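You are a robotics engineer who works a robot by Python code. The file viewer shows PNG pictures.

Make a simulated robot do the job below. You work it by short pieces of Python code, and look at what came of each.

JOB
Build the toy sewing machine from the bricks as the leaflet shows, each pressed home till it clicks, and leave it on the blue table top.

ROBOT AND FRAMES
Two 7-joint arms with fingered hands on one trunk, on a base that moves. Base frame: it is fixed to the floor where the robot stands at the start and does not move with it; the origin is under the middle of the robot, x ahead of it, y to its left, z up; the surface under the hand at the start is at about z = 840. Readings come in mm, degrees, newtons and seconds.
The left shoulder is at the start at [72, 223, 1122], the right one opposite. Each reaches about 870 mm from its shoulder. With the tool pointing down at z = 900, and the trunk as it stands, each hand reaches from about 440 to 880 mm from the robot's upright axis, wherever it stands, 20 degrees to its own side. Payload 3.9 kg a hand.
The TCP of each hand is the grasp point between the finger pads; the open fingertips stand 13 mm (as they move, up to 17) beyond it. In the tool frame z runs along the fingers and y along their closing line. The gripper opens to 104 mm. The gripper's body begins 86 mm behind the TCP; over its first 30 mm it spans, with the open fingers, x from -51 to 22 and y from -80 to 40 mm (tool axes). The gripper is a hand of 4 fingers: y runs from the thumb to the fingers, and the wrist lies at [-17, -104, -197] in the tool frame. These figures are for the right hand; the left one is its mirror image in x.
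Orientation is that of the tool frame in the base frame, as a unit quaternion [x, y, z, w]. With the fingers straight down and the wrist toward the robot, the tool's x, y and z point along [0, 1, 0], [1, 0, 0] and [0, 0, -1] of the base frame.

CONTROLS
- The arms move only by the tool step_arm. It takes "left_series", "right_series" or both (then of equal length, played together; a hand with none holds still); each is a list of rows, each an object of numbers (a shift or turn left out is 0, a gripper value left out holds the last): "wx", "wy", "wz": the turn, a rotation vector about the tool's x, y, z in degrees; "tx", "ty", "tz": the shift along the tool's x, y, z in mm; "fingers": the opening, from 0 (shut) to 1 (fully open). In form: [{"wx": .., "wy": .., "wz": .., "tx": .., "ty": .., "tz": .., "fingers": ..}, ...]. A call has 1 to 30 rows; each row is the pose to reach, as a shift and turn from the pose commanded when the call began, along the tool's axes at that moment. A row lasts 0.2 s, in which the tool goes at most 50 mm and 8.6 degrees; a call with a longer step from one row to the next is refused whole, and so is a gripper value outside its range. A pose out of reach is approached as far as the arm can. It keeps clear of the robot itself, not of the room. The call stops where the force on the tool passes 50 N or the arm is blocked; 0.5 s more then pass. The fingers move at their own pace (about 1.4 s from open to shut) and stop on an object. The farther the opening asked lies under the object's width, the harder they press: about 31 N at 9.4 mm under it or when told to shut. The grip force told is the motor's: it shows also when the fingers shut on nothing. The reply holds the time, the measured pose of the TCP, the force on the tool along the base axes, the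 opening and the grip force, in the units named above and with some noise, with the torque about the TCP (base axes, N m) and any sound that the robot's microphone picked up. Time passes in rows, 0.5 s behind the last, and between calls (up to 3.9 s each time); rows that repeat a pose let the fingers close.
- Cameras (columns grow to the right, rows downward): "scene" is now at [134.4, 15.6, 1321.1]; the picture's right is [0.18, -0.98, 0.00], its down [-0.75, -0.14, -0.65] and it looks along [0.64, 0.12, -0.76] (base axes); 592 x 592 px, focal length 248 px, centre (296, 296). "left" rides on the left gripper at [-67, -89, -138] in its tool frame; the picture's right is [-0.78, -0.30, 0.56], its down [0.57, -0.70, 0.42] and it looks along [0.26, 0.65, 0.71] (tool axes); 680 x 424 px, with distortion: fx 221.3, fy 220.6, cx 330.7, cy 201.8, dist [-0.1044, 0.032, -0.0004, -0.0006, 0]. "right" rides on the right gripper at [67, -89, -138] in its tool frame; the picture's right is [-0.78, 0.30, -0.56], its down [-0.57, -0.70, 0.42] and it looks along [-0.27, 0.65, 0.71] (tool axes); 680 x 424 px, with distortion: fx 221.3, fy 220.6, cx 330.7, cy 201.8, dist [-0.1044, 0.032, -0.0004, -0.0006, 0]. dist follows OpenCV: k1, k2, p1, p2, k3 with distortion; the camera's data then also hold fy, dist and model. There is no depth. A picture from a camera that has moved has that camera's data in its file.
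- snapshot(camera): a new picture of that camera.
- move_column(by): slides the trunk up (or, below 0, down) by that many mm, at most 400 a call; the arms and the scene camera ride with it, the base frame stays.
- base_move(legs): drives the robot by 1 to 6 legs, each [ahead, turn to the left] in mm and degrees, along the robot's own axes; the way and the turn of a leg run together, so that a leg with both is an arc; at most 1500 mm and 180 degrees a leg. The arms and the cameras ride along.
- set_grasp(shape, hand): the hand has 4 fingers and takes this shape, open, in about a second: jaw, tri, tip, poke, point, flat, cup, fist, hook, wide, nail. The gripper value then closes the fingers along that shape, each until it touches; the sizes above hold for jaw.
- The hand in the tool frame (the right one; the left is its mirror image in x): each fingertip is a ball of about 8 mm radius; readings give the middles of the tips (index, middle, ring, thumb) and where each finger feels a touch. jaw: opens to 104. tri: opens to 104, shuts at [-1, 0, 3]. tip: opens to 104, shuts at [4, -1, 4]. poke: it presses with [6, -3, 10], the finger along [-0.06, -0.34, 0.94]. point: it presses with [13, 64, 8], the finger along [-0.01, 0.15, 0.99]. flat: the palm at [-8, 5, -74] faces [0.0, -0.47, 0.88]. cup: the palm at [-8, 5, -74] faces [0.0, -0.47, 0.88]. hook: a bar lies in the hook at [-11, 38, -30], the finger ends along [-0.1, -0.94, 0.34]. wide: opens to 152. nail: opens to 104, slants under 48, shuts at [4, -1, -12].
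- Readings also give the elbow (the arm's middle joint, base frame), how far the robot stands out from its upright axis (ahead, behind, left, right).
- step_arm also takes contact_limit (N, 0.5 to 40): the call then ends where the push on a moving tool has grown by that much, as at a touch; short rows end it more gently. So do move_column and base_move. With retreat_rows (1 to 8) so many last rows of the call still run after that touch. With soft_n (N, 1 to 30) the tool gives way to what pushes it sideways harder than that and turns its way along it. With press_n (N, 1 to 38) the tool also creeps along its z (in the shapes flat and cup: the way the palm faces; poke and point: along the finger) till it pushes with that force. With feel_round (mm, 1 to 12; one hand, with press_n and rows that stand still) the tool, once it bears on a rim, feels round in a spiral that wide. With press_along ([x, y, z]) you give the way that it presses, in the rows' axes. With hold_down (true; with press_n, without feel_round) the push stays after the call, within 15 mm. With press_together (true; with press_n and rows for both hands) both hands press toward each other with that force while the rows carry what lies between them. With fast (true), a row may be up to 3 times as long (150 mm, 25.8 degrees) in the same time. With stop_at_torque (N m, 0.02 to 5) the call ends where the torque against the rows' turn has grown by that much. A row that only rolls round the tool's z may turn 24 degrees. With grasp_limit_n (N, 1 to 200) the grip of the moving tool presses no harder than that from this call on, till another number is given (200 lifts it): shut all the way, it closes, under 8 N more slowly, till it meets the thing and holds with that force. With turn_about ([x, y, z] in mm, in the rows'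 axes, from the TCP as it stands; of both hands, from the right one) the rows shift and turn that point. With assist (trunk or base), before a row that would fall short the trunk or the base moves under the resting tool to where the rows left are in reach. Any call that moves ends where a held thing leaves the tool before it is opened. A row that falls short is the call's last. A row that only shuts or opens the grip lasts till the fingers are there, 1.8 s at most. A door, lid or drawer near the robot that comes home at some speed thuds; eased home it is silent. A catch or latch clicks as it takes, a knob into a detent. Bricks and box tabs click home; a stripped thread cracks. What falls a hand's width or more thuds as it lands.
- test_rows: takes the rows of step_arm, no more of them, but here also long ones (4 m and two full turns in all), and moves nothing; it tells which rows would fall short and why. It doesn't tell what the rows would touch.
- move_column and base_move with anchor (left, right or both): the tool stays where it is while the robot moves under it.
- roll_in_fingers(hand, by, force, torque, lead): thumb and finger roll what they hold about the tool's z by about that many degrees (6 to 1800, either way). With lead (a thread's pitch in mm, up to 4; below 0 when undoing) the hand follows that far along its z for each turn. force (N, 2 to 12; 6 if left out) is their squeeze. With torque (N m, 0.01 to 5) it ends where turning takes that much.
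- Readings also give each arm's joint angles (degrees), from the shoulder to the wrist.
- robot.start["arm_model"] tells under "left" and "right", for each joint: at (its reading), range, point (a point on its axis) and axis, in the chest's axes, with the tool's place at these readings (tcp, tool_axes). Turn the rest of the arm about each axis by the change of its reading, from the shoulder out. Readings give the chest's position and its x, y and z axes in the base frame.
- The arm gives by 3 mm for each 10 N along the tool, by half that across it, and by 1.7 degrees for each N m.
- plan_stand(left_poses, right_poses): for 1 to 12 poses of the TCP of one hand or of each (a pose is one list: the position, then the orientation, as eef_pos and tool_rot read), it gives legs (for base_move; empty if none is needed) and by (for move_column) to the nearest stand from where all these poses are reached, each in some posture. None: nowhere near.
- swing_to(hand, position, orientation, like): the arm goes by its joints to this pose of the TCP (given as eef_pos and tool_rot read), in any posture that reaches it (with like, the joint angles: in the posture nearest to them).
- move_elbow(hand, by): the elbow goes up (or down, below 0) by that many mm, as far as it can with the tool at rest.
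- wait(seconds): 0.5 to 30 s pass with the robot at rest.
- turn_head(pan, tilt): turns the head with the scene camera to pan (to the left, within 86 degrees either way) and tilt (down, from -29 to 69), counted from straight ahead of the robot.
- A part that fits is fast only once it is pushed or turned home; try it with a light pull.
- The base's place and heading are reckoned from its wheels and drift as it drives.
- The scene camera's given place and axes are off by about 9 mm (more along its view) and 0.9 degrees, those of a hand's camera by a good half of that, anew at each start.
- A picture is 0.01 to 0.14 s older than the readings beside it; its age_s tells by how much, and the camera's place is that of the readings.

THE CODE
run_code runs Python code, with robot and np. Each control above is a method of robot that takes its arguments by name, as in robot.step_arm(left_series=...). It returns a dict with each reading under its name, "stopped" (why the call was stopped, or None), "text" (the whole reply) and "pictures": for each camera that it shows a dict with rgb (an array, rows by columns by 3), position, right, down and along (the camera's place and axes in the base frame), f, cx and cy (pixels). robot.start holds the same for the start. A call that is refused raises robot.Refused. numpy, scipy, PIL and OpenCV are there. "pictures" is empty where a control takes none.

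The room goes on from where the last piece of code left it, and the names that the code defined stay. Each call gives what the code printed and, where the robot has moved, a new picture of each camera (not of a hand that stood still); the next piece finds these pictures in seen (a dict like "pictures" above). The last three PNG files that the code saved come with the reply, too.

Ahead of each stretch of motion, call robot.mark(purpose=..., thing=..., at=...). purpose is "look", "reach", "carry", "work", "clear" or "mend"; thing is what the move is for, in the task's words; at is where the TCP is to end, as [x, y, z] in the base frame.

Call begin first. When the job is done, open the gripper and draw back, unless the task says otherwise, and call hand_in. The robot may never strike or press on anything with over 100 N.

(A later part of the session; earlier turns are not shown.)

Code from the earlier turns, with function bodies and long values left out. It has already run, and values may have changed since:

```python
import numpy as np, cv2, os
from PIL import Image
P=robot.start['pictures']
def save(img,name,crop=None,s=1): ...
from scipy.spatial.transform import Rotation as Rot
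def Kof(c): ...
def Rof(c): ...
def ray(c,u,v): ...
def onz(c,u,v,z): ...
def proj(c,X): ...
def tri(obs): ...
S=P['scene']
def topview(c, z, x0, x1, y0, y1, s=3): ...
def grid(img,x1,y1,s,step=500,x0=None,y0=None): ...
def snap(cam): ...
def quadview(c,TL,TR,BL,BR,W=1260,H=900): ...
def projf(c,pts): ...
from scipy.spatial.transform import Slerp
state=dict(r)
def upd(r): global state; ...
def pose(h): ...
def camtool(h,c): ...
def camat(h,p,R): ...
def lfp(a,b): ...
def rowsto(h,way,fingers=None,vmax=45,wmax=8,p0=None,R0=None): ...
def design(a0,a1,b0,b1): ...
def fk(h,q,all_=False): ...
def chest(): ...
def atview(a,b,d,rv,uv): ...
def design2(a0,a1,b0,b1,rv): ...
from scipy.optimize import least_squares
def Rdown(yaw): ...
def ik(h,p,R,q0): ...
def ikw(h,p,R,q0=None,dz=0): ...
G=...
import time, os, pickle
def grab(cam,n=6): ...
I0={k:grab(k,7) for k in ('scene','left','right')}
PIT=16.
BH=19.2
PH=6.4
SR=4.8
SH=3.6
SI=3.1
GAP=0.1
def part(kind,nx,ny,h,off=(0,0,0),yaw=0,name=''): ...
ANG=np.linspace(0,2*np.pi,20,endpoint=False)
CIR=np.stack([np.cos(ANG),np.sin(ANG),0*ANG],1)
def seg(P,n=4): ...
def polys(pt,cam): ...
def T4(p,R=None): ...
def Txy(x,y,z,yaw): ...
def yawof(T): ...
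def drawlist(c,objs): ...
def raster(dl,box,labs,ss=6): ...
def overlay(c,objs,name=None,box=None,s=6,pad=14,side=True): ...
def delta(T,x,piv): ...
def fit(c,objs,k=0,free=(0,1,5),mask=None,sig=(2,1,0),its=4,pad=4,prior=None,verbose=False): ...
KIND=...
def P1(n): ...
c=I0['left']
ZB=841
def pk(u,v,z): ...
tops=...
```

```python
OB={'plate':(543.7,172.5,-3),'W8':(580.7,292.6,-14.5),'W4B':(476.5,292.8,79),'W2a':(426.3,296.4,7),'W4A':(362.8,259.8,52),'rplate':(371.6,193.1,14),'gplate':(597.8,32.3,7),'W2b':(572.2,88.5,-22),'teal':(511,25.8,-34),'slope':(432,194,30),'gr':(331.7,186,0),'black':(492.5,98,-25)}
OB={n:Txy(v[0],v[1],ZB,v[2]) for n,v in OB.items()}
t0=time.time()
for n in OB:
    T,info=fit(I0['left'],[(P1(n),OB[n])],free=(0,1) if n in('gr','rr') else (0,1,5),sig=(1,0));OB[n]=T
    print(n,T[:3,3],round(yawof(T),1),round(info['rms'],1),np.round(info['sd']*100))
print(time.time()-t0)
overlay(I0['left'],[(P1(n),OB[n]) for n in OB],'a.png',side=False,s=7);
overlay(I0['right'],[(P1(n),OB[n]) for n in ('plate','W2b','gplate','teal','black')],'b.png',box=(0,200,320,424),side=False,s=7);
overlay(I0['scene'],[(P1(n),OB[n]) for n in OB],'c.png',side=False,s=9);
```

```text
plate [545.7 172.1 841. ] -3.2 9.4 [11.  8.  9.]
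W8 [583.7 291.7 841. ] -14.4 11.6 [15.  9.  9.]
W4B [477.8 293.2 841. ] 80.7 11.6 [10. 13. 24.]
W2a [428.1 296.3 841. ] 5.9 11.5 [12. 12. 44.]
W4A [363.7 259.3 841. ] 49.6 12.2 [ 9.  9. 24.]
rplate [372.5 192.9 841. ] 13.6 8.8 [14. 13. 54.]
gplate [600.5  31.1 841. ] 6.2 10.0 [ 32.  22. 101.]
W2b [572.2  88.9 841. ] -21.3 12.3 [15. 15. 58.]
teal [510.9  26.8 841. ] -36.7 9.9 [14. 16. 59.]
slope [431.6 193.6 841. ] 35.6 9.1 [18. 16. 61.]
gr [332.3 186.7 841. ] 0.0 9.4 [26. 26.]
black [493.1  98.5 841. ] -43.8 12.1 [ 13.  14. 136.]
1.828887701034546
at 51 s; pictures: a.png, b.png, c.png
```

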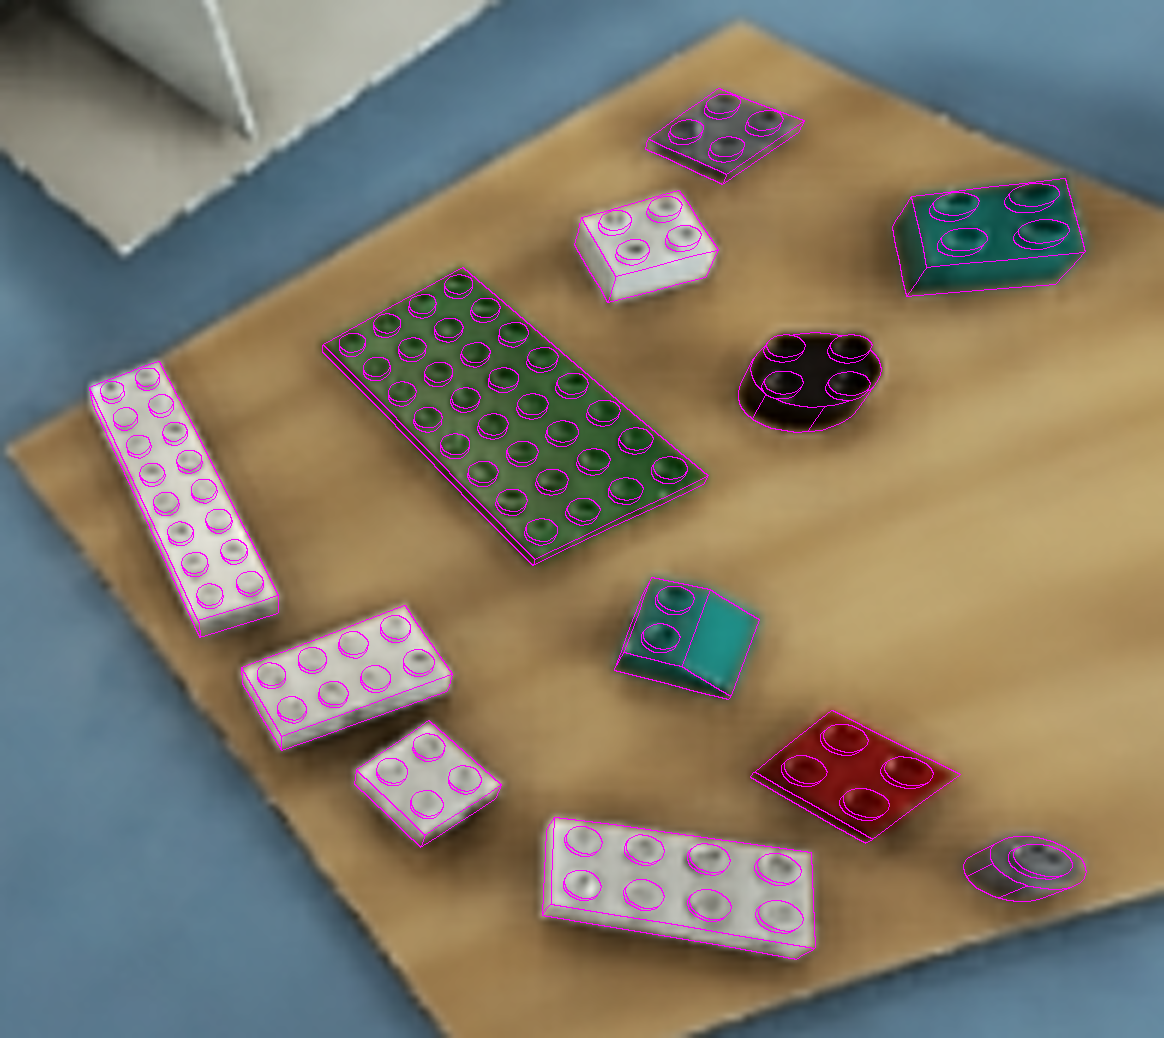

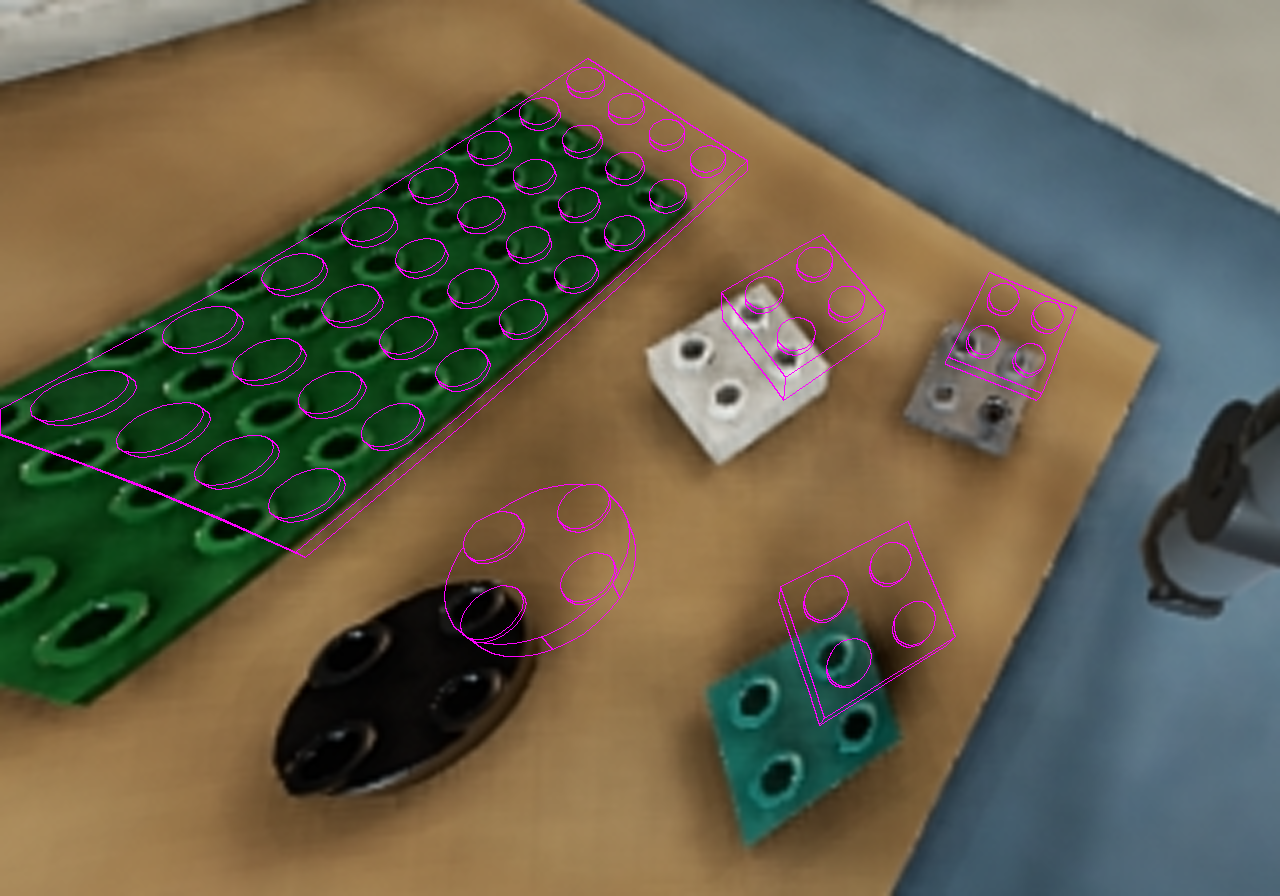

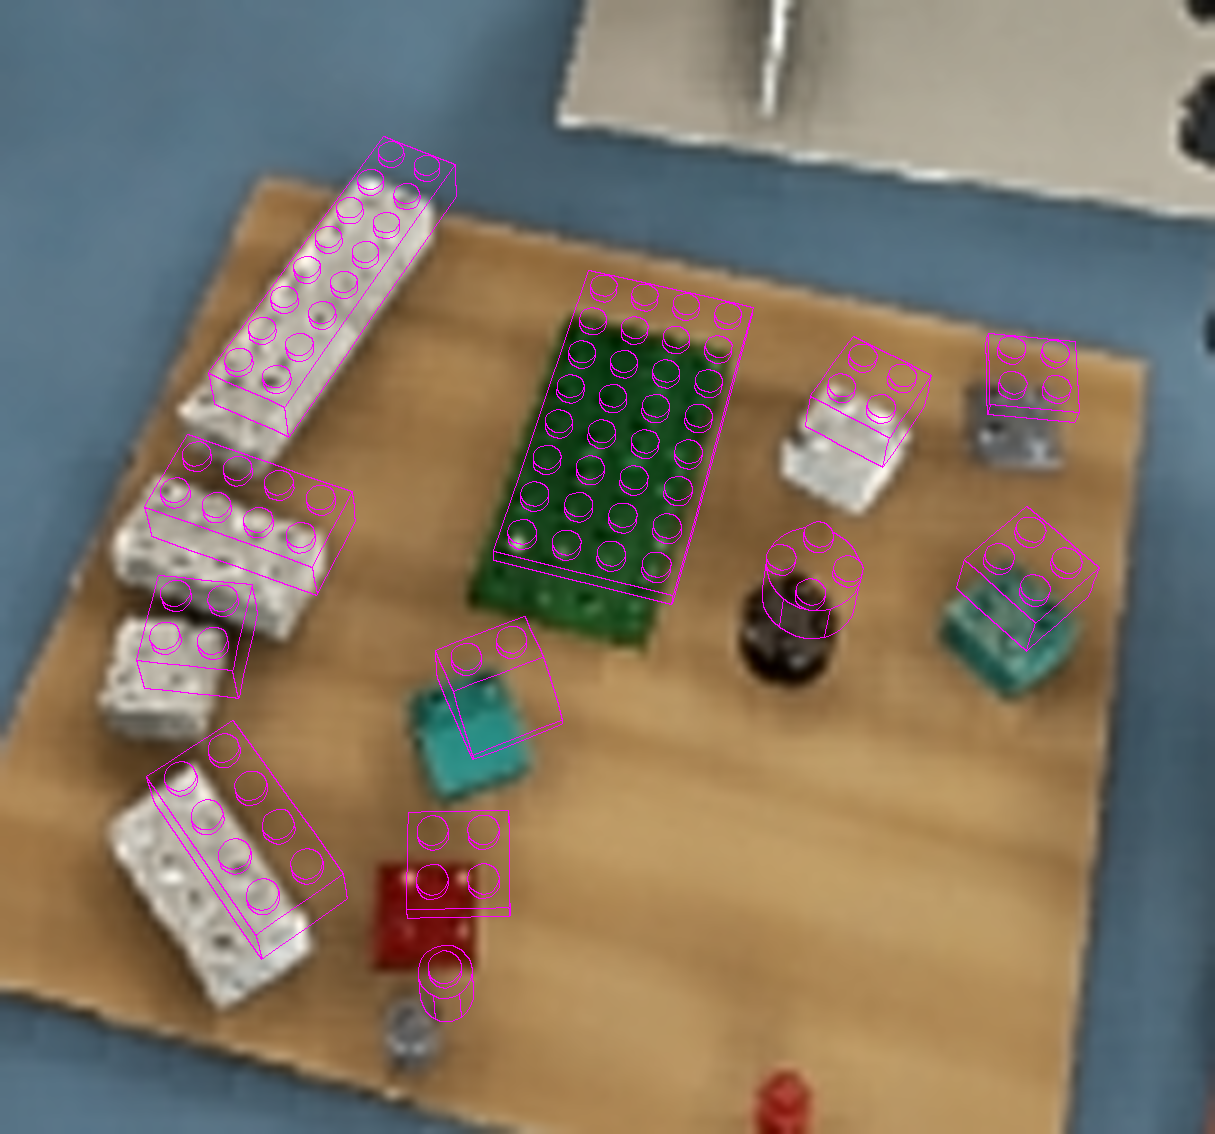

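```python
CAL={k:np.zeros(6) for k in ('scene','left','right')}
FR={'now':np.zeros(3),'start':np.zeros(3)}
def cal(c,CALx=None,FRx=None):
    x=(CALx or CAL)[c['name']];Rc=Rof(c);U,_,Vt=np.linalg.svd(Rc);Rc=U@Vt
    p=np.array(c['position'])+Rc.T@x[:3];Rc=Rot.from_rotvec(np.radians(x[3:])).as_matrix()@Rc
    f=(FRx or FR)[c.get('frame','now')];Z=Rot.from_euler('z',f[2],degrees=True).as_matrix()
    p=Z@(p-[500,150,0])+[500+f[0],150+f[1],0];Rc=Rc@Z.T
    d=dict(c);d.update(position=p,right=Rc[0],down=Rc[1],along=Rc[2]);return d
VS={}
for k in ('scene','left','right'):
    VS['s_'+k]=dict(P[k],name=k,frame='start');VS['n_'+k]=I0[k]
OB['rr']=Txy(*onz(I0['scene'],324.5,398.5,ZB+10)[:2]+[21,-6],ZB,0)
shift={'n_left':(0,0,0),'n_scene':(-21,6,0),'n_right':(-24,3,0)}
# rough planar offsets for the start pictures, from two board corners
def planar(A,B):
    A=np.array(A)[:,:2];B=np.array(B)[:,:2];a=np.degrees(np.arctan2(*(B[1]-B[0])[::-1])-np.arctan2(*(A[1]-A[0])[::-1]))
    T=Txy(0,0,0,a);T[:2,3]=B.mean(0)-T[:2,:2]@A.mean(0);return T
ref=[onz(I0['left'],430+693/5,100+78/5,ZB),onz(I0['left'],430+80/5,100+435/5,ZB)]
init={'n_left':np.eye(4),'n_scene':Txy(-21,6,0,0),'n_right':Txy(-24,3,0,0),
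 's_left':planar(ref,[onz(P['left'],380+620/4,60+77/4,ZB),onz(P['left'],380+38/4,60+443/4,ZB)]),
 's_right':planar(ref,[onz(P['right'],1165/4,70+555/4,ZB),onz(P['right'],555/4,70+63/4,ZB)]),
 's_scene':planar(ref,[onz(S,140+808/4,120+590/4,ZB),onz(S,140+355/4,120+502/4,ZB)])}
vis={'n_left':[n for n in OB if n!='rr'],'n_scene':list(OB),'n_right':['plate','W2b','gplate','teal','black'],'s_left':[n for n in OB if n!='rr'],'s_scene':list(OB),'s_right':['plate','W2b','gplate','teal','black','slope','W8','rr']}
def mpts(n):
    k,nx,ny,h=KIND[n]
    if nx==1: return np.array([[0,0,h*.6]])
    a,b=nx*8*.8,ny*8*.8
    if n=='black': return np.array([[0,0,h*.7]])
    return np.array([[a,b,h*.8],[a,-b,h*.8],[-a,-b,h*.8],[-a,b,h*.8]])
def app(T,p): return np.atleast_2d(p)@T[:3,:3].T+T[:3,3]
OBS=[]
ims=[]
for v,c in VS.items():
    L=[]
    for n in vis[v]:
        T,info=fit(c,[(P1(n),init[v]@OB[n])],free=(0,1) if n in('gr','rr') else (0,1,5),sig=(2,1,0))
        L.append((P1(n),T));OBS.append([v,n,mpts(n),projf(c,app(T,mpts(n)))])
        if np.abs(info['moved']).max()>6: print(v,n,info['moved'])
    o=overlay(c,L,side=False,s=5);ims.append(cv2.resize(o,(700,600)))
Image.fromarray(np.concatenate([np.concatenate(ims[0::2],1),np.concatenate(ims[1::2],1)],0)).save('a.png')
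```

```text
s_scene gr [6.  0.5 0.  0.  0.  0. ]
n_scene gr [7.1 0.9 0.  0.  0.  0. ]
s_right rr [-6.5  5.7  0.   0.   0.   0. ]
at 51 s; pictures: none, as the robot has not moved
```

View /workdir/runs/start0/a.png

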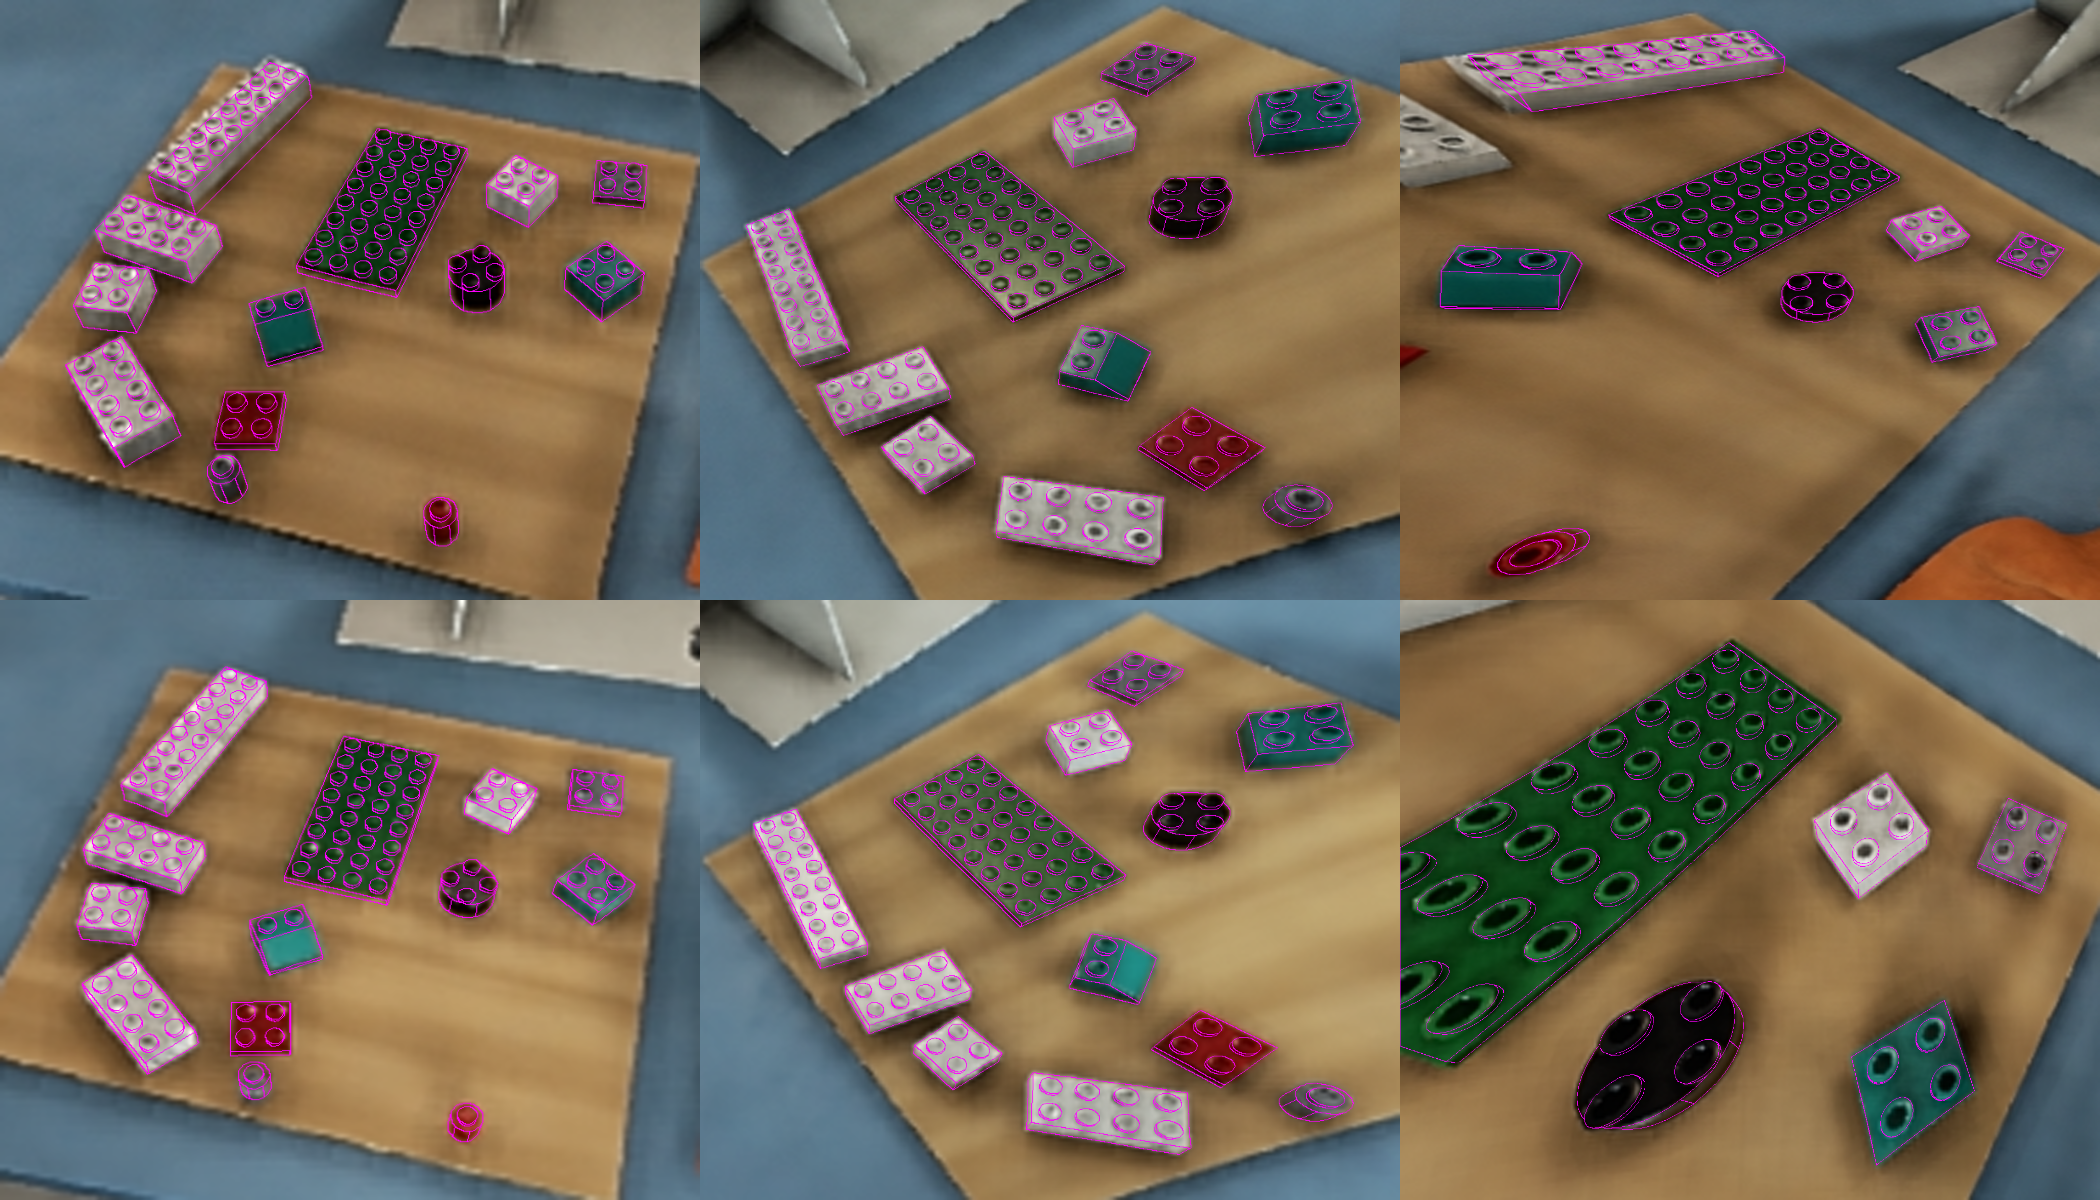

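```python
FR['start']=np.array([-50.,0,2.5])
OK_={n:n for n in OB}   # object instance -> kind
PLANE={n:'board' for n in OB};ZZ={'board':841.,'table':840.};ZPRI={'board':(841,5),'table':(840,5)}
def BA(verbose=True,views=None):
    global CAL,FR,ZB
    obs=[o for o in OBS if views is None or o[0] in views]
    names=sorted({o[1] for o in obs});cams=list(CAL);zs=list(ZZ);vs=sorted({o[0] for o in obs})
    x0=np.concatenate([CAL[k] for k in cams]+[FR['start'],[ZZ[z] for z in zs]]+[[OB[n][0,3],OB[n][1,3],yawof(OB[n])] for n in names])
    def un(x):
        C={k:x[6*i:6*i+6] for i,k in enumerate(cams)};F={'now':np.zeros(3),'start':x[18:21]};Z={z:x[21+i] for i,z in enumerate(zs)};b=21+len(zs)
        O={n:Txy(x[b+3*i],x[b+3*i+1],Z[PLANE[n]],x[b+3*i+2]) for i,n in enumerate(names)};return C,F,Z,O
    def f(x,det=False):
        C,F,Z,O=un(x);cc={v:cal(VS[v],C,F) for v in vs};R_=[]
        for v,n,mp,uv in obs:
            R_.append((projf(cc[v],app(O[n],mp))-uv).ravel()/(0.35*np.sqrt(len(mp)/1.5)))
        if det:return R_
        for k in cams:R_.append(C[k]/(np.array([6,6,9,.7,.7,.7]) if k=='scene' else np.array([3.5,3.5,5,.5,.5,.5])))
        R_.append([(Z[z]-ZPRI[z][0])/ZPRI[z][1] for z in zs]);R_.append((x[21+len(zs):]-x0[21+len(zs):])/300)
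        return np.concatenate(R_)
    o=least_squares(f,x0,loss='soft_l1',f_scale=1.5,x_scale=1.0)
    CAL,FR,Z,O=un(o.x);ZZ.update(Z);OB.update(O);ZB=ZZ['board']
    sd=np.sqrt(np.diag(np.linalg.inv(o.jac.T@o.jac)))
    if verbose:
        with np.printoptions(precision=2):
            for i,k in enumerate(cams):print(k,CAL[k],sd[6*i:6*i+6])
            print(FR['start'],ZZ,sd[21:23],'obj sd',sd[23:26])
            R_=f(o.x,True)
            print({v:round(float(np.sqrt(np.mean(np.concatenate([r_*0.35*np.sqrt(len(ob[2])/1.5) for r_,ob in zip(R_,obs) if ob[0]==v])**2))),2) for v in vs})
def refit(v,names=None,sig=(1,0),mask=None,show=None):
    global OBS
    c=cal(VS[v]);L=[]
    if names is None:names=[o[1] for o in OBS if o[0]==v]
    OBS=[o for o in OBS if not(o[0]==v and o[1] in names)]
    for n in names:
        k=OK_[n];T,info=fit(c,[(P1(k),OB[n])],free=(0,1) if k in('gr','rr') else (0,1,5),sig=sig,mask=mask if mask is not None else VS[v].get('mask'))
        L.append((P1(k),T));OBS.append([v,n,mpts(k),projf(c,app(T,mpts(k)))])
        if show:print(n,np.round(info['moved'][[0,1,5]],2),round(info['rms'],1))
    if show:overlay(c,L,show,side=False,s=6)
BA()
for rep in range(2):
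    for v in VS:refit(v)
    BA()
for n in OB:print(n,OB[n][:3,3],round(yawof(OB[n]),1))
```

```text
scene [ 4.05  6.42 -4.68 -0.88 -0.23  0.37] [3.77 3.52 3.81 0.16 0.18 0.23]
left [-1.25  7.72 -4.76 -0.09 -0.63 -0.18] [2.68 4.26 2.76 0.17 0.15 0.22]
right [ 5.6  -1.62  8.64 -0.09  0.12  0.02] [3.81 2.19 3.51 0.23 0.21 0.24]
[-53.95  -4.44   2.97] {'board': np.float64(842.8000554730435), 'table': np.float64(840.0)} [2.38 5.  ] obj sd [4.06 3.28 1.05]
{'n_left': 0.28, 'n_right': 0.42, 'n_scene': 0.34, 's_left': 0.22, 's_right': 0.62, 's_scene': 0.45}
scene [ 3.38  2.02 -4.46 -0.63 -0.2   0.71] [3.64 3.23 3.79 0.14 0.17 0.23]
left [-2.61  7.07 -5.62  0.2  -0.66  0.12] [2.79 3.98 2.72 0.17 0.15 0.21]
right [ 5.34 -1.53  8.58 -0.33  0.09 -0.11] [3.62 2.09 3.51 0.22 0.2  0.23]
[-53.78  -5.04   2.96] {'board': np.float64(844.8099516467555), 'table': np.float64(840.0)} [2.4 5. ] obj sd [3.85 3.21 1.04]
{'n_left': 0.17, 'n_right': 0.23, 'n_scene': 0.16, 's_left': 0.13, 's_right': 0.13, 's_scene': 0.14}
scene [ 3.3   1.62 -3.87 -0.6  -0.2   0.67] [3.5  3.15 3.74 0.14 0.17 0.22]
left [-1.99  6.7  -5.78  0.17 -0.63  0.05] [2.69 3.82 2.7  0.16 0.14 0.21]
right [ 4.61 -1.45  8.11 -0.32 -0.01 -0.13] [3.43 2.06 3.44 0.22 0.19 0.23]
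[-53.72  -4.82   2.97] {'board': np.float64(845.4269980395744), 'table': np.float64(840.0)} [2.37 5.  ] obj sd [3.76 3.05 1.03]
{'n_left': 0.16, 'n_right': 0.17, 'n_scene': 0.17, 's_left': 0.13, 's_right': 0.12, 's_scene': 0.15}
plate [531.5 170.7 845.4] -3.5
W8 [569.2 290.7 845.4] -14.6
W4B [463.8 292.4 845.4] 80.8
W2a [414.4 295.4 845.4] 6.1
W4A [350.2 258.5 845.4] 49.8
rplate [358.8 191.4 845.4] 13.2
gplate [587.   29.5 845.4] 7.0
W2b [557.9  88.2 845.4] -21.0
teal [497.   24.6 845.4] -36.9
slope [418.1 192.5 845.4] 35.0
gr [319.  185.4 845.4] 0.0
black [479.1  96.9 845.4] -43.8
rr [322.8  74.1 845.4] -0.0
at 51 s; pictures: none, as the robot has not moved
```

```python
def fl(p): return [round(float(v),1) for v in p]
def brief(r,h='left'):
    p,R=pose(h);M=R.as_matrix()
    print('stopped:',r['stopped'],'| t',r['t'],'| pos',p,'yaw %.2f tilt %.2f %.2f'%(np.degrees(np.arctan2(M[1,1],M[0,1])),np.degrees(M[2,0]),np.degrees(M[2,1])),'| F',r[h+'_wrist_force'],'M',r[h+'_moment'],'| open',r[h+'_opening'],r[h+'_gripper_force'])
    print('   tips',r[h+'_fingertips'],'q',r[h+'_joint angles'])
    known=('t:','left_eef','left_tool','left_wrist','left_moment','left_opening','left_gripper','left_shape','left_fingertips','left_joint','left_elbow','right_eef','right_tool','right_wrist','right_moment','right_opening','right_gripper','right_shape','right_fingertips','right_joint','right_elbow','trunk','robot x','stands','chest','head pan')
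    for l in r['text'].split('\n'):
        if not l.startswith(known):print('   >>',l)
def path(h,way,fingers=None,v=40,w=7.5,start=None,ease=True,fdelay=0):
    """smooth rows through way points (p,R); corners are rounded by the spline"""
    p0,R0=start or pose(h)
    Ps=np.array([p0]+[np.array(a[0],float) for a in way]);Rs=Rot.concatenate([R0]+[a[1] for a in way])
    cost=np.array([max(np.linalg.norm(Ps[i+1]-Ps[i])/v,np.degrees((Rs[i].inv()*Rs[i+1]).magnitude())/w,1e-3) for i in range(len(way))])
    s=np.r_[0,np.cumsum(cost)];sl=Slerp(s,Rs)
    n=max(1,int(np.ceil(s[-1]*(1.15 if ease else 1))));u=np.arange(1,n+1)/n
    if ease and n>3:
        sp=np.ones(n);sp[0]=.6;sp[-1]=.4;sp[-2]=.8;u=np.cumsum(sp)/sp.sum()
    rows=[]
    for i,t in enumerate(u*s[-1]):
        t=min(t,s[-1]);p=np.array([np.interp(t,s,Ps[:,k]) for k in range(3)]);R=sl(t)
        d=R0.inv().apply(p-p0);rv=np.degrees((R0.inv()*R).as_rotvec())
        row={k:round(float(x),3) for k,x in zip(('tx','ty','tz','wx','wy','wz'),np.r_[d,rv])}
        if fingers is not None and i>=fdelay:row['fingers']=float(fingers)
        rows.append(row)
    return rows
robot.mark(purpose="reach",thing="first white 2x4 brick",at=[350,258,925])
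r=upd(robot.move_column(by=-70))
r=upd(robot.set_grasp(shape='tri',hand='left'));brief(r)
Lr=path('left',[((350,258.5,925),Rdown(-40.2))],fingers=56/104)
Rr=path('right',[((585,-200,960),Rdown(10)),((585,-325,920),Rdown(15))],v=34)
n=max(len(Lr),len(Rr));Lr+= [Lr[-1]]*(n-len(Lr));Rr+=[Rr[-1]]*(n-len(Rr))
t=robot.test_rows(left_series=Lr,right_series=Rr)['text'];print(n,t)
```

```text
stopped: None | t 52.9 | pos [ 389.6  514.2 1263. ] yaw 2.43 tilt 0.00 0.00 | F [-0.1, 1.0, 0.2] M [0.01, 0.0, -0.01] | open 103.6 0.1
   tips [[-11.8, 59.4, 3.2], [11.1, 60.1, 3.6], [30.2, -7.5, -49.5], [0.4, -60.5, 1.7]] q [6.9, 76.5, 36.2, 125.3, 82.3, -101.4, 28.7]
13 left hand would fall short: row 6, 7, 8, 9, 10, 11, 12, 13 (row 6: joint 1, 4 at its end (1 is at the shoulder); short by 13.0 mm and 1.0 degrees; another posture of the arm reaches the last pose; with assist the robot looks for a place from which the rows are in reach)
right hand would fall short: row 8, 9, 10, 11, 12, 13 (row 8: joint 7 at its end (1 is at the shoulder); short by 19.0 mm and 1.0 degrees; another posture of the arm reaches the last pose; with assist the robot looks for a place from which the rows are in reach)
left fingertips at the last pose, as now bent (base frame): [[387.0, 211.0, 923.0], [403.0, 228.0, 922.0], [363.0, 286.0, 975.0], [304.0, 297.0, 925.0]]
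right fingertips at the last pose, as now bent (base frame): [[639.0, -298.0, 917.0], [646.0, -320.0, 916.0], [652.0, -343.0, 920.0], [527.0, -341.0, 919.0]]
at 53 s; pictures: scene, right, left
```

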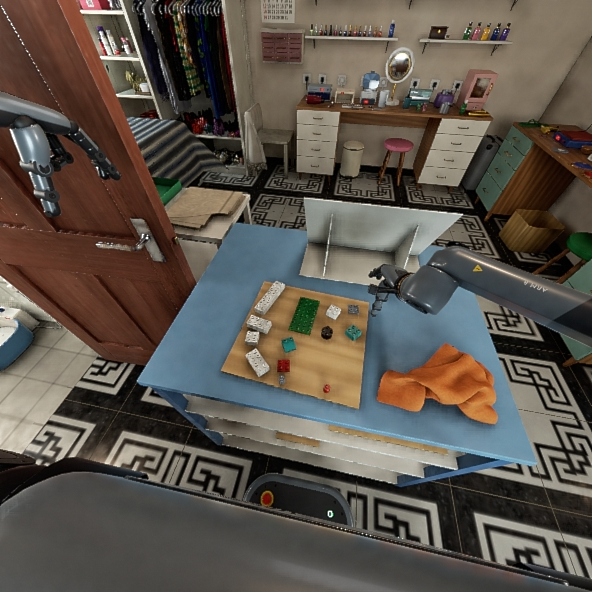

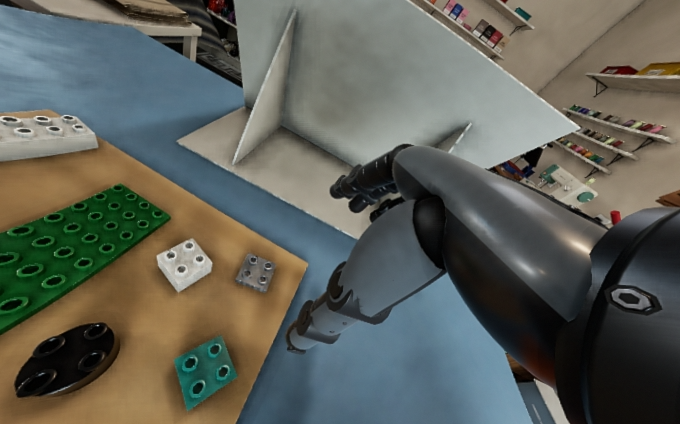

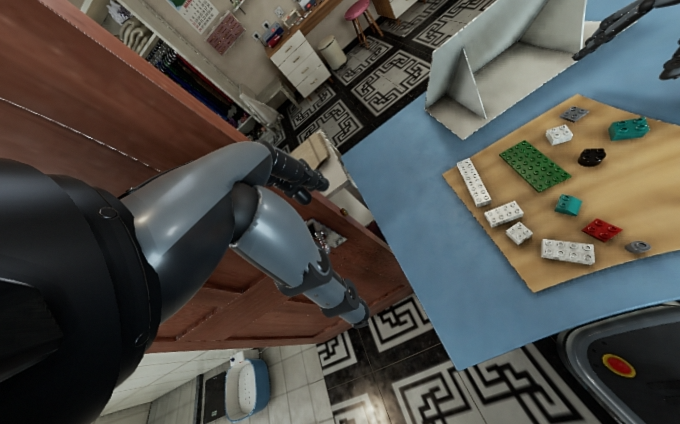

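```python
for k in ('scene','left','right'):
    VS['m_'+k]=grab(k)
refit('m_scene',list(OB),sig=(2,1,0));refit('m_left',[n for n in OB if n!='rr'],sig=(2,1,0));refit('m_right',['plate','W2b','gplate','teal','black'],sig=(2,1,0))
BA()
def tst(**kw): return robot.test_rows(**kw)['text'].split('\n')[0]
for via in [(470,400,1080),(480,350,1020),(500,380,1050)]:
    Lr=path('left',[(via,Rdown(-25)),((400,280,950),Rdown(-40)),((350,258.5,925),Rdown(-40.2))],fingers=56/104)
    print(via,len(Lr),tst(left_series=Lr))
for yaw in (15,0,-10,-20):
  for tgt in [(585,-325,920),(540,-300,930)]:
    Rr=path('right',[((585,-200,960),Rdown(yaw)),(tgt,Rdown(yaw))],v=34)
    print(yaw,tgt,tst(right_series=Rr))
print(ikw('right',[585,-325,920],Rdown(15),q0=np.array([50,30,-70,70,40,-50,30.])))
```

```text
scene [ 1.72  1.78  1.24 -0.92 -0.18  0.07] [3.27 2.72 2.92 0.12 0.15 0.19]
left [-5.46  4.15 -2.44 -0.25 -0.49 -0.45] [2.82 3.13 2.03 0.13 0.12 0.19]
right [ 2.82 -0.64 11.7  -0.55 -0.14 -1.13] [2.64 1.94 3.13 0.13 0.14 0.17]
[-54.08  -3.03   2.99] {'board': np.float64(844.7492499276093), 'table': np.float64(840.0)} [2.2 5. ] obj sd [2.9  2.61 0.88]
{'m_left': 0.34, 'm_right': 0.36, 'm_scene': 0.7, 'n_left': 0.3, 'n_right': 0.31, 'n_scene': 0.18, 's_left': 0.25, 's_right': 0.21, 's_scene': 0.23}
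(470, 400, 1080) 14 every row is in reach
(480, 350, 1020) 15 every row is in reach
(500, 380, 1050) 15 every row is in reach
15 (585, -325, 920) right hand would fall short: row 7, 8, 9, 10, 11 (row 7: joint 7 at its end (1 is at the shoulder); short by 14.0 mm and 1.0 degrees; another posture of the arm reaches the last pose; with assist the robot looks for a place from which the rows are in reach)
15 (540, -300, 930) right hand would fall short: row 8, 9, 10, 11 (row 8: joint 7 at its end (1 is at the shoulder); short by 29.0 mm and 0.0 degrees; another posture of the arm reaches the last pose; with assist the robot looks for a place from which the rows are in reach)
0 (585, -325, 920) every row is in reach
0 (540, -300, 930) every row is in reach
-10 (585, -325, 920) every row is in reach
-10 (540, -300, 930) every row is in reach
-20 (585, -325, 920) every row is in reach
-20 (540, -300, 930) every row is in reach
(array([ 14.9,  62.3, -16.5,  92.1,  62.8, -53.4,   1.6]), np.float64(0.0014767885689901106), np.float64(51.91203735433825))
at 53 s; pictures: scene
```

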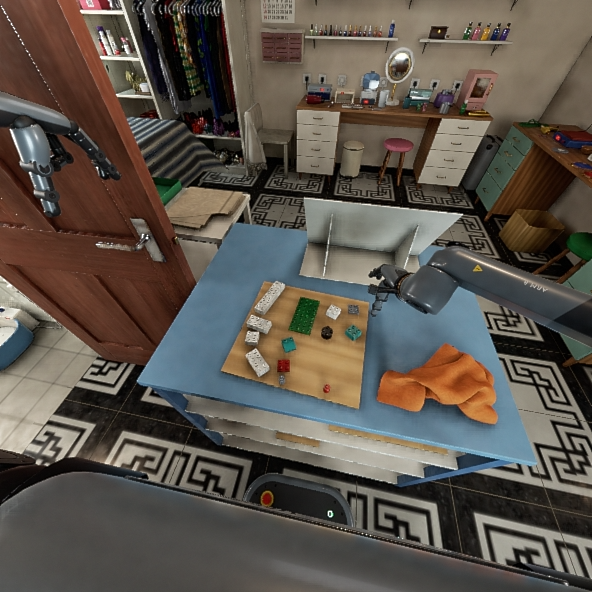

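```python
def ct(st,c,h):
    p=np.array(st[h+'_eef_pos']);M=Rot.from_quat(st[h+'_tool_rot']).as_matrix();return M.T@(c['position']-p),Rof(c)@M
with np.printoptions(precision=4):
    for h in ('left','right'):
        print(h,ct(robot.start,P[h],h));print(ct(state,VS['m_'+h],h));print(ct(state,seen[h],h)[0] if h in seen else '')
    print(VS['m_scene']['position'],VS['n_scene']['position'],VS['m_scene']['along'],VS['n_scene']['along'])
    print(VS['m_left']['position'],VS['n_left']['position'],VS['m_left']['along'],VS['n_left']['along'])
print(state['chest position'],state['robot x, y, heading'],state['head pan, tilt'],state['left_tool_rot'])
print(robot.snapshot(camera='left')['text'])
print(open('now.json').read()[:1500])
```

```text
left (array([ -67.206 ,  -88.494 , -137.1702]), array([[-0.7767, -0.2947,  0.5566],
       [ 0.5713, -0.7016,  0.4258],
       [ 0.2651,  0.6488,  0.7134]]))
(array([ -67.6924,  -88.851 , -137.4   ]), array([[-0.7753, -0.2945,  0.5587],
       [ 0.572 , -0.7025,  0.4235],
       [ 0.2678,  0.6479,  0.7131]]))
[ -67.6924  -88.851  -137.4   ]
right (array([  66.2,  -88.8, -136.7]), array([[-0.7759,  0.2961, -0.557 ],
       [-0.5726, -0.701 ,  0.4251],
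       [-0.2647,  0.6488,  0.7135]]))
(array([  67.0408,  -88.8852, -136.3246]), array([[-0.7757,  0.2968, -0.5569],
       [-0.573 , -0.7011,  0.4246],
       [-0.2645,  0.6484,  0.7138]]))
[  67.0408  -88.8852 -136.3246]
[  93.1  105.8 1451.9] [  93.2  105.5 1520.2] [ 0.6276  0.1399 -0.7658] [ 0.6276  0.14   -0.7659]
[ 303.7  442.8 1400.4] [ 305.   441.5 1470.3] [ 0.636   0.295  -0.7131] [ 0.6349  0.2941 -0.7145]
[-40.8, 84.2, 1253.6] [-37.1, 84.1, 2.5] [10.0, 50.0] [0.692, 0.722, 0.0, 0.0]
taken
{"scene": "pics/102_scene", "right": "pics/102_right", "left": "pics/102_left"}
at 53 s; pictures: none, as the robot has not moved
```

```python
def BA(verbose=True,views=None):
    global CAL,FR,ZB
    obs=[o for o in OBS if views is None or o[0] in views]
    names=sorted({o[1] for o in obs});cams=list(CAL);zs=list(ZZ);vs=sorted({o[0] for o in obs})
    x0=np.concatenate([CAL[k] for k in cams]+[FR['start'],[ZZ[z] for z in zs]]+[[OB[n][0,3],OB[n][1,3],yawof(OB[n])] for n in names]+[VS[v].get('nui',np.zeros(6)) for v in vs])
    b=21+len(zs);bn=b+3*len(names)
    def un(x):
        C={k:x[6*i:6*i+6] for i,k in enumerate(cams)};F={'now':np.zeros(3),'start':x[18:21]};Z={z:x[21+i] for i,z in enumerate(zs)}
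        O={n:Txy(x[b+3*i],x[b+3*i+1],Z[PLANE[n]],x[b+3*i+2]) for i,n in enumerate(names)};return C,F,Z,O,{v:x[bn+6*i:bn+6*i+6] for i,v in enumerate(vs)}
    byv={v:[o for o in obs if o[0]==v] for v in vs};obs=[o for v in vs for o in byv[v]]
    UV={v:np.concatenate([o[3] for o in byv[v]]) for v in vs};SG={v:np.concatenate([np.full(len(o[2]),0.25*np.sqrt(len(o[2])/1.5)) for o in byv[v]]) for v in vs}
    def f(x,det=False):
        C,F,Z,O,N=un(x);R_=[]
        for v in vs:
            c=cal(VS[v],C,F,N[v]);e=projf(c,np.concatenate([app(O[o[1]],o[2]) for o in byv[v]]))-UV[v]
            R_.append(e.ravel() if det else (e/SG[v][:,None]).ravel())
        if det:return R_
        for k in cams:R_.append(C[k]/(np.array([6,6,9,.7,.7,.7]) if k=='scene' else np.array([3.5,3.5,5,.5,.5,.5])))
        for v in vs:R_.append(N[v]/np.array([.7,.7,.7,.08,.08,.08]))
        R_.append([(Z[z]-ZPRI[z][0])/ZPRI[z][1] for z in zs]);R_.append((x[b:bn]-x0[b:bn])/300)
        return np.concatenate(R_)
    o=least_squares(f,x0,loss='soft_l1',f_scale=2.,x_scale='jac',max_nfev=25)
    CAL,FR,Z,O,N=un(o.x);ZZ.update(Z);OB.update(O);ZB=ZZ['board']
    for v in vs:VS[v]['nui']=N[v]
    sd=np.sqrt(np.diag(np.linalg.inv(o.jac.T@o.jac)))
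    if verbose:
        with np.printoptions(precision=2):
            for i,k in enumerate(cams):print(k,CAL[k],sd[6*i:6*i+6])
            print(FR['start'],{k:round(float(v),2) for k,v in ZZ.items()},sd[21:23],'obj sd',sd[b:b+3])
            print({v:round(float(np.sqrt(np.mean(r_**2))),2) for v,r_ in zip(vs,f(o.x,True))})
def cal(c,CALx=None,FRx=None,nui=None):
    x=(CALx or CAL)[c['name']]+(nui if nui is not None else c.get('nui',0));Rc=Rof(c);U,_,Vt=np.linalg.svd(Rc);Rc=U@Vt
    p=np.array(c['position'])+Rc.T@x[:3];Rc=cv2.Rodrigues(np.radians(x[3:]))[0]@Rc
    f=(FRx or FR)[c.get('frame','now')];Z=cv2.Rodrigues(np.array([0,0,np.radians(f[2])]))[0]
    p=Z@(p-[500,150,0])+[500+f[0],150+f[1],0];Rc=Rc@Z.T
    d=dict(c);d.update(position=p,right=Rc[0],down=Rc[1],along=Rc[2]);return d
def Txy(x,y,z,yaw):
    a=np.radians(yaw);c,s=np.cos(a),np.sin(a);return np.array([[c,-s,0,x],[s,c,0,y],[0,0,1,z],[0,0,0,1.]])
BA()
for v in VS:refit(v)
BA()
print(OB['W4A'][:3,3],yawof(OB['W4A']))
# commanded poses are tracked from here on
CMD={h:pose(h) for h in ('left','right')};LOG=[]
def step(L=None,Rr=None,**kw):
    if L and Rr:
        n=max(len(L),len(Rr));L=L+[L[-1]]*(n-len(L));Rr=Rr+[Rr[-1]]*(n-len(Rr))
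    a={}
    if L:a['left_series']=L
    if Rr:a['right_series']=Rr
    t=robot.test_rows(**a)['text']
    if not t.startswith('every'): print(t);raise RuntimeError('not in reach')
    r=upd(robot.step_arm(**a,**kw))
    for h,rows in (('left',L),('right',Rr)):
        if not rows:continue
        p,R=CMD[h];w=rows[-1];g=lambda k:w.get(k,0)
        if r['stopped'] or 'press_n' in kw or 'soft_n' in kw: CMD[h]=pose(h)
        else: CMD[h]=(p+R.apply([g('tx'),g('ty'),g('tz')]),R*Rot.from_rotvec(np.radians([g('wx'),g('wy'),g('wz')])))
        LOG.append((h,CMD[h],pose(h)));brief(r,h);print('   meas-cmd',pose(h)[0]-CMD[h][0])
    return r
def go(h,way,**kw): return path(h,way,start=CMD[h],**kw)
x,y=OB['W4A'][:2,3];yw=yawof(OB['W4A'])-90
robot.mark(purpose="reach",thing="first white 2x4 brick",at=fl([x,y,915]))
r=step(go('left',[((470,400,1080),Rdown(-25)),((400,280,950),Rdown(yw)),((x,y,915),Rdown(yw))],fingers=56/104),
       go('right',[((585,-200,960),Rdown(0)),((565,-325,925),Rdown(0))],v=34))
```

```text
scene [ 3.78  3.3  -3.46 -0.67 -0.17  0.49] [3.33 2.93 3.34 0.15 0.21 0.22]
left [-3.41  5.63 -3.92  0.15 -0.79 -0.13] [2.62 3.3  3.1  0.19 0.17 0.21]
right [ 4.54 -0.07 10.12 -0.19  0.08 -0.3 ] [2.92 2.17 3.4  0.19 0.19 0.2 ]
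[-53.5   -4.07   2.99] {'board': 843.45, 'table': 840.0} [2.61 5.  ] obj sd [3.29 2.74 0.64]
{'m_left': 0.14, 'm_right': 0.19, 'm_scene': 0.69, 'n_left': 0.13, 'n_right': 0.14, 'n_scene': 0.16, 's_left': 0.13, 's_right': 0.13, 's_scene': 0.17}
scene [ 3.22  3.8  -3.58 -0.69 -0.22  0.47] [3.3  2.93 3.35 0.15 0.21 0.22]
left [-3.58  5.05 -4.23  0.22 -0.82 -0.17] [2.64 3.22 3.11 0.19 0.17 0.21]
right [ 4.66  0.27 10.09 -0.16  0.15 -0.33] [2.89 2.17 3.39 0.19 0.19 0.2 ]
[-53.46  -4.15   3.01] {'board': 843.6, 'table': 840.0} [2.62 5.  ] obj sd [3.25 2.73 0.65]
{'m_left': 0.11, 'm_right': 0.17, 'm_scene': 0.18, 'n_left': 0.13, 'n_right': 0.12, 'n_scene': 0.16, 's_left': 0.13, 's_right': 0.13, 's_scene': 0.15}
[350.5 259.4 843.6] 49.58337059441643
stopped: None | t 56.2 | pos [350.4 259.6 915.7] yaw -40.31 tilt -0.10 0.21 | F [0.5, -0.2, 0.2] M [-0.05, 0.01, 0.0] | open 56.3 0.2
   tips [[-9.9, 35.9, 4.4], [10.8, 35.8, 3.8], [30.5, -6.9, -53.1], [0.6, -36.5, 2.1]] q [-8.4, 58.0, -26.1, 142.4, 37.6, -59.8, 11.1]
   >> left joints allow a turn about the tool's z of: [220.0, -110.0]
   >> right joints allow a turn about the tool's z of: [0.0, 0.0]
   meas-cmd [-0.1  0.2  0.7]
stopped: None | t 56.2 | pos [ 565.4 -325.9  924. ] yaw 0.32 tilt 0.32 0.00 | F [-0.3, 0.3, -0.9] M [0.03, 0.02, 0.01] | open 103.7 0.1
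   tips [[11.9, 57.9, 2.7], [-10.9, 60.0, 3.9], [-34.9, 60.3, -0.3], [-0.1, -59.7, 1.1]] q [43.2, 88.4, -65.6, 82.4, -89.4, 29.3, -170.1]
   >> left joints allow a turn about the tool's z of: [220.0, -110.0]
   >> right joints allow a turn about the tool's z of: [0.0, 0.0]
   meas-cmd [ 0.4 -0.9 -1. ]
at 56 s; pictures: scene, right, left
```

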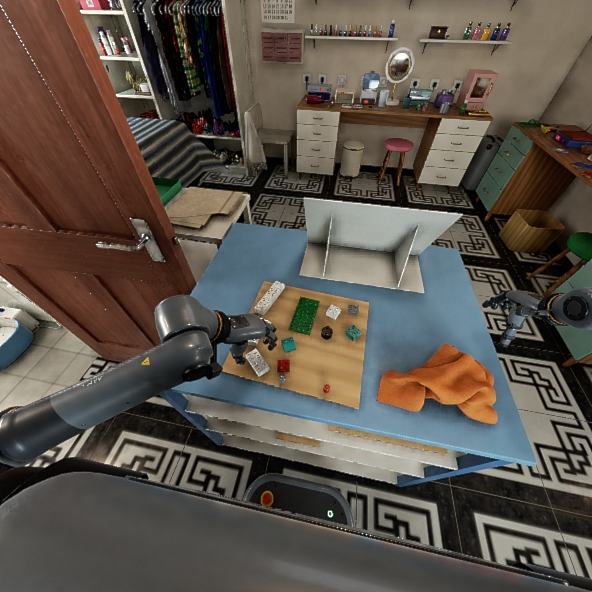

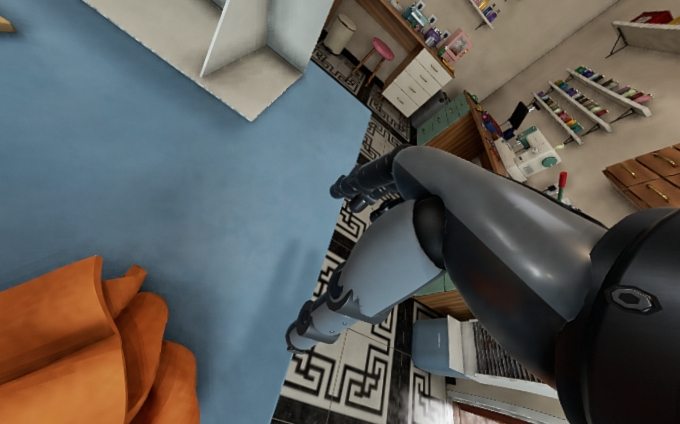

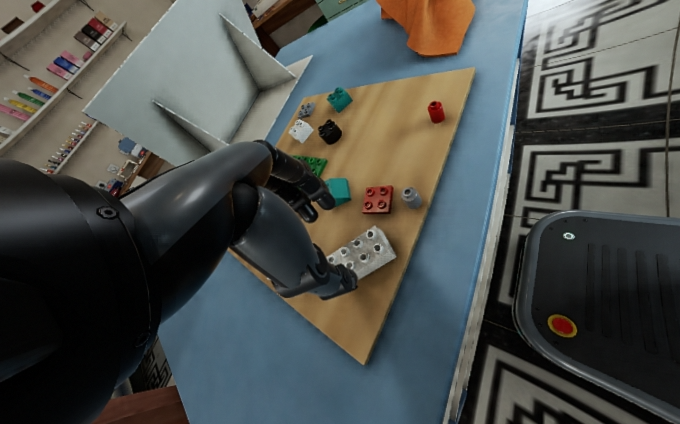

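```python
def handmask(c,h='left'):
    p,R=pose(h);cc=cal(c);M=np.zeros(c['rgb'].shape[:2],np.uint8)
    tips=np.array(state[h+'_fingertips'],float)
    t0,Rc0=ct(state,cc,h)
    def pj(q):
        q=np.atleast_2d(q);w=p+R.apply(q);return projf(cc,w),((w-cc['position'])@cc['along'])
    def caps(a,b,ra,rb):
        for t in np.linspace(0,1,14):
            uv,d=pj(np.array(a)*(1-t)+np.array(b)*t);cv2.circle(M,(int(round(uv[0,0])),int(round(uv[0,1]))),int(round((ra*(1-t)+rb*t)*221/d[0]))+1,1,-1)
    th=tips[3];caps(th,th+[0,-8,-28],9.5,12);caps(th+[0,-8,-28],[0,-52,-70],13,16)
    for t in tips[:3]:
        if t[2]>-30: caps(t,t+[0,10,-24],9.5,11);caps(t+[0,10,-24],[t[0],45,-60],11,13)
        else: caps(t,[t[0],40,-60],10,14)
    cv2.fillPoly(M,[np.array([[0,150],[150,165],[260,135],[280,160],[265,260],[160,330],[90,424],[0,424]])],1)
    return M>0
def showmask(c,M,box,name,s=5):
    a=cv2.resize(c['rgb'][box[1]:box[3],box[0]:box[2]],None,fx=s,fy=s,interpolation=cv2.INTER_CUBIC);m=cv2.resize(M[box[1]:box[3],box[0]:box[2]].astype(np.uint8),None,fx=s,fy=s,interpolation=cv2.INTER_NEAREST)
    a[(m!=np.roll(m,1,0))|(m!=np.roll(m,1,1))]=(255,255,0);Image.fromarray(a).save(name)
c=grab('left');c['mask']=handmask(c);VS['l1']=c
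showmask(c,c['mask'],(220,120,440,330),'b.png')
refit('l1',['W4A','rplate','gr','rr','slope','black','teal','W2b','gplate'],sig=(2,1,0),show='a.png')
BA()
```

```text
W4A [ 3.5 -0.9 -0.9] 27.3
rplate [ 6.2  0.8 -0. ] 11.6
gr [4.8 0.7 0. ] 13.7
rr [ 5.9 -0.1  0. ] 10.0
slope [6.4 0.7 2.4] 7.8
black [ 6.   0.4 -0.7] 10.3
teal [ 6.1  0.4 -0.8] 11.2
W2b [5.8 0.3 0.5] 11.4
gplate [4.4 1.5 3. ] 20.8
scene [ 8.14  2.94 -1.51 -0.72 -0.14  0.61] [2.4  2.55 2.56 0.15 0.2  0.18]
left [-0.04  1.33 -4.26  0.32 -0.69 -0.12] [1.57 1.96 2.22 0.16 0.13 0.17]
right [ 8.33  0.65 13.91 -0.24  0.28 -0.24] [2.24 1.92 2.45 0.18 0.17 0.17]
[-52.96  -4.26   3.03] {'board': 842.85, 'table': 840.0} [2.54 5.  ] obj sd [1.42 1.8  0.63]
{'l1': 0.52, 'm_left': 0.12, 'm_right': 0.18, 'm_scene': 0.19, 'n_left': 0.14, 'n_right': 0.13, 'n_scene': 0.16, 's_left': 0.17, 's_right': 0.14, 's_scene': 0.17}
at 56 s; pictures: b.png, a.png
```

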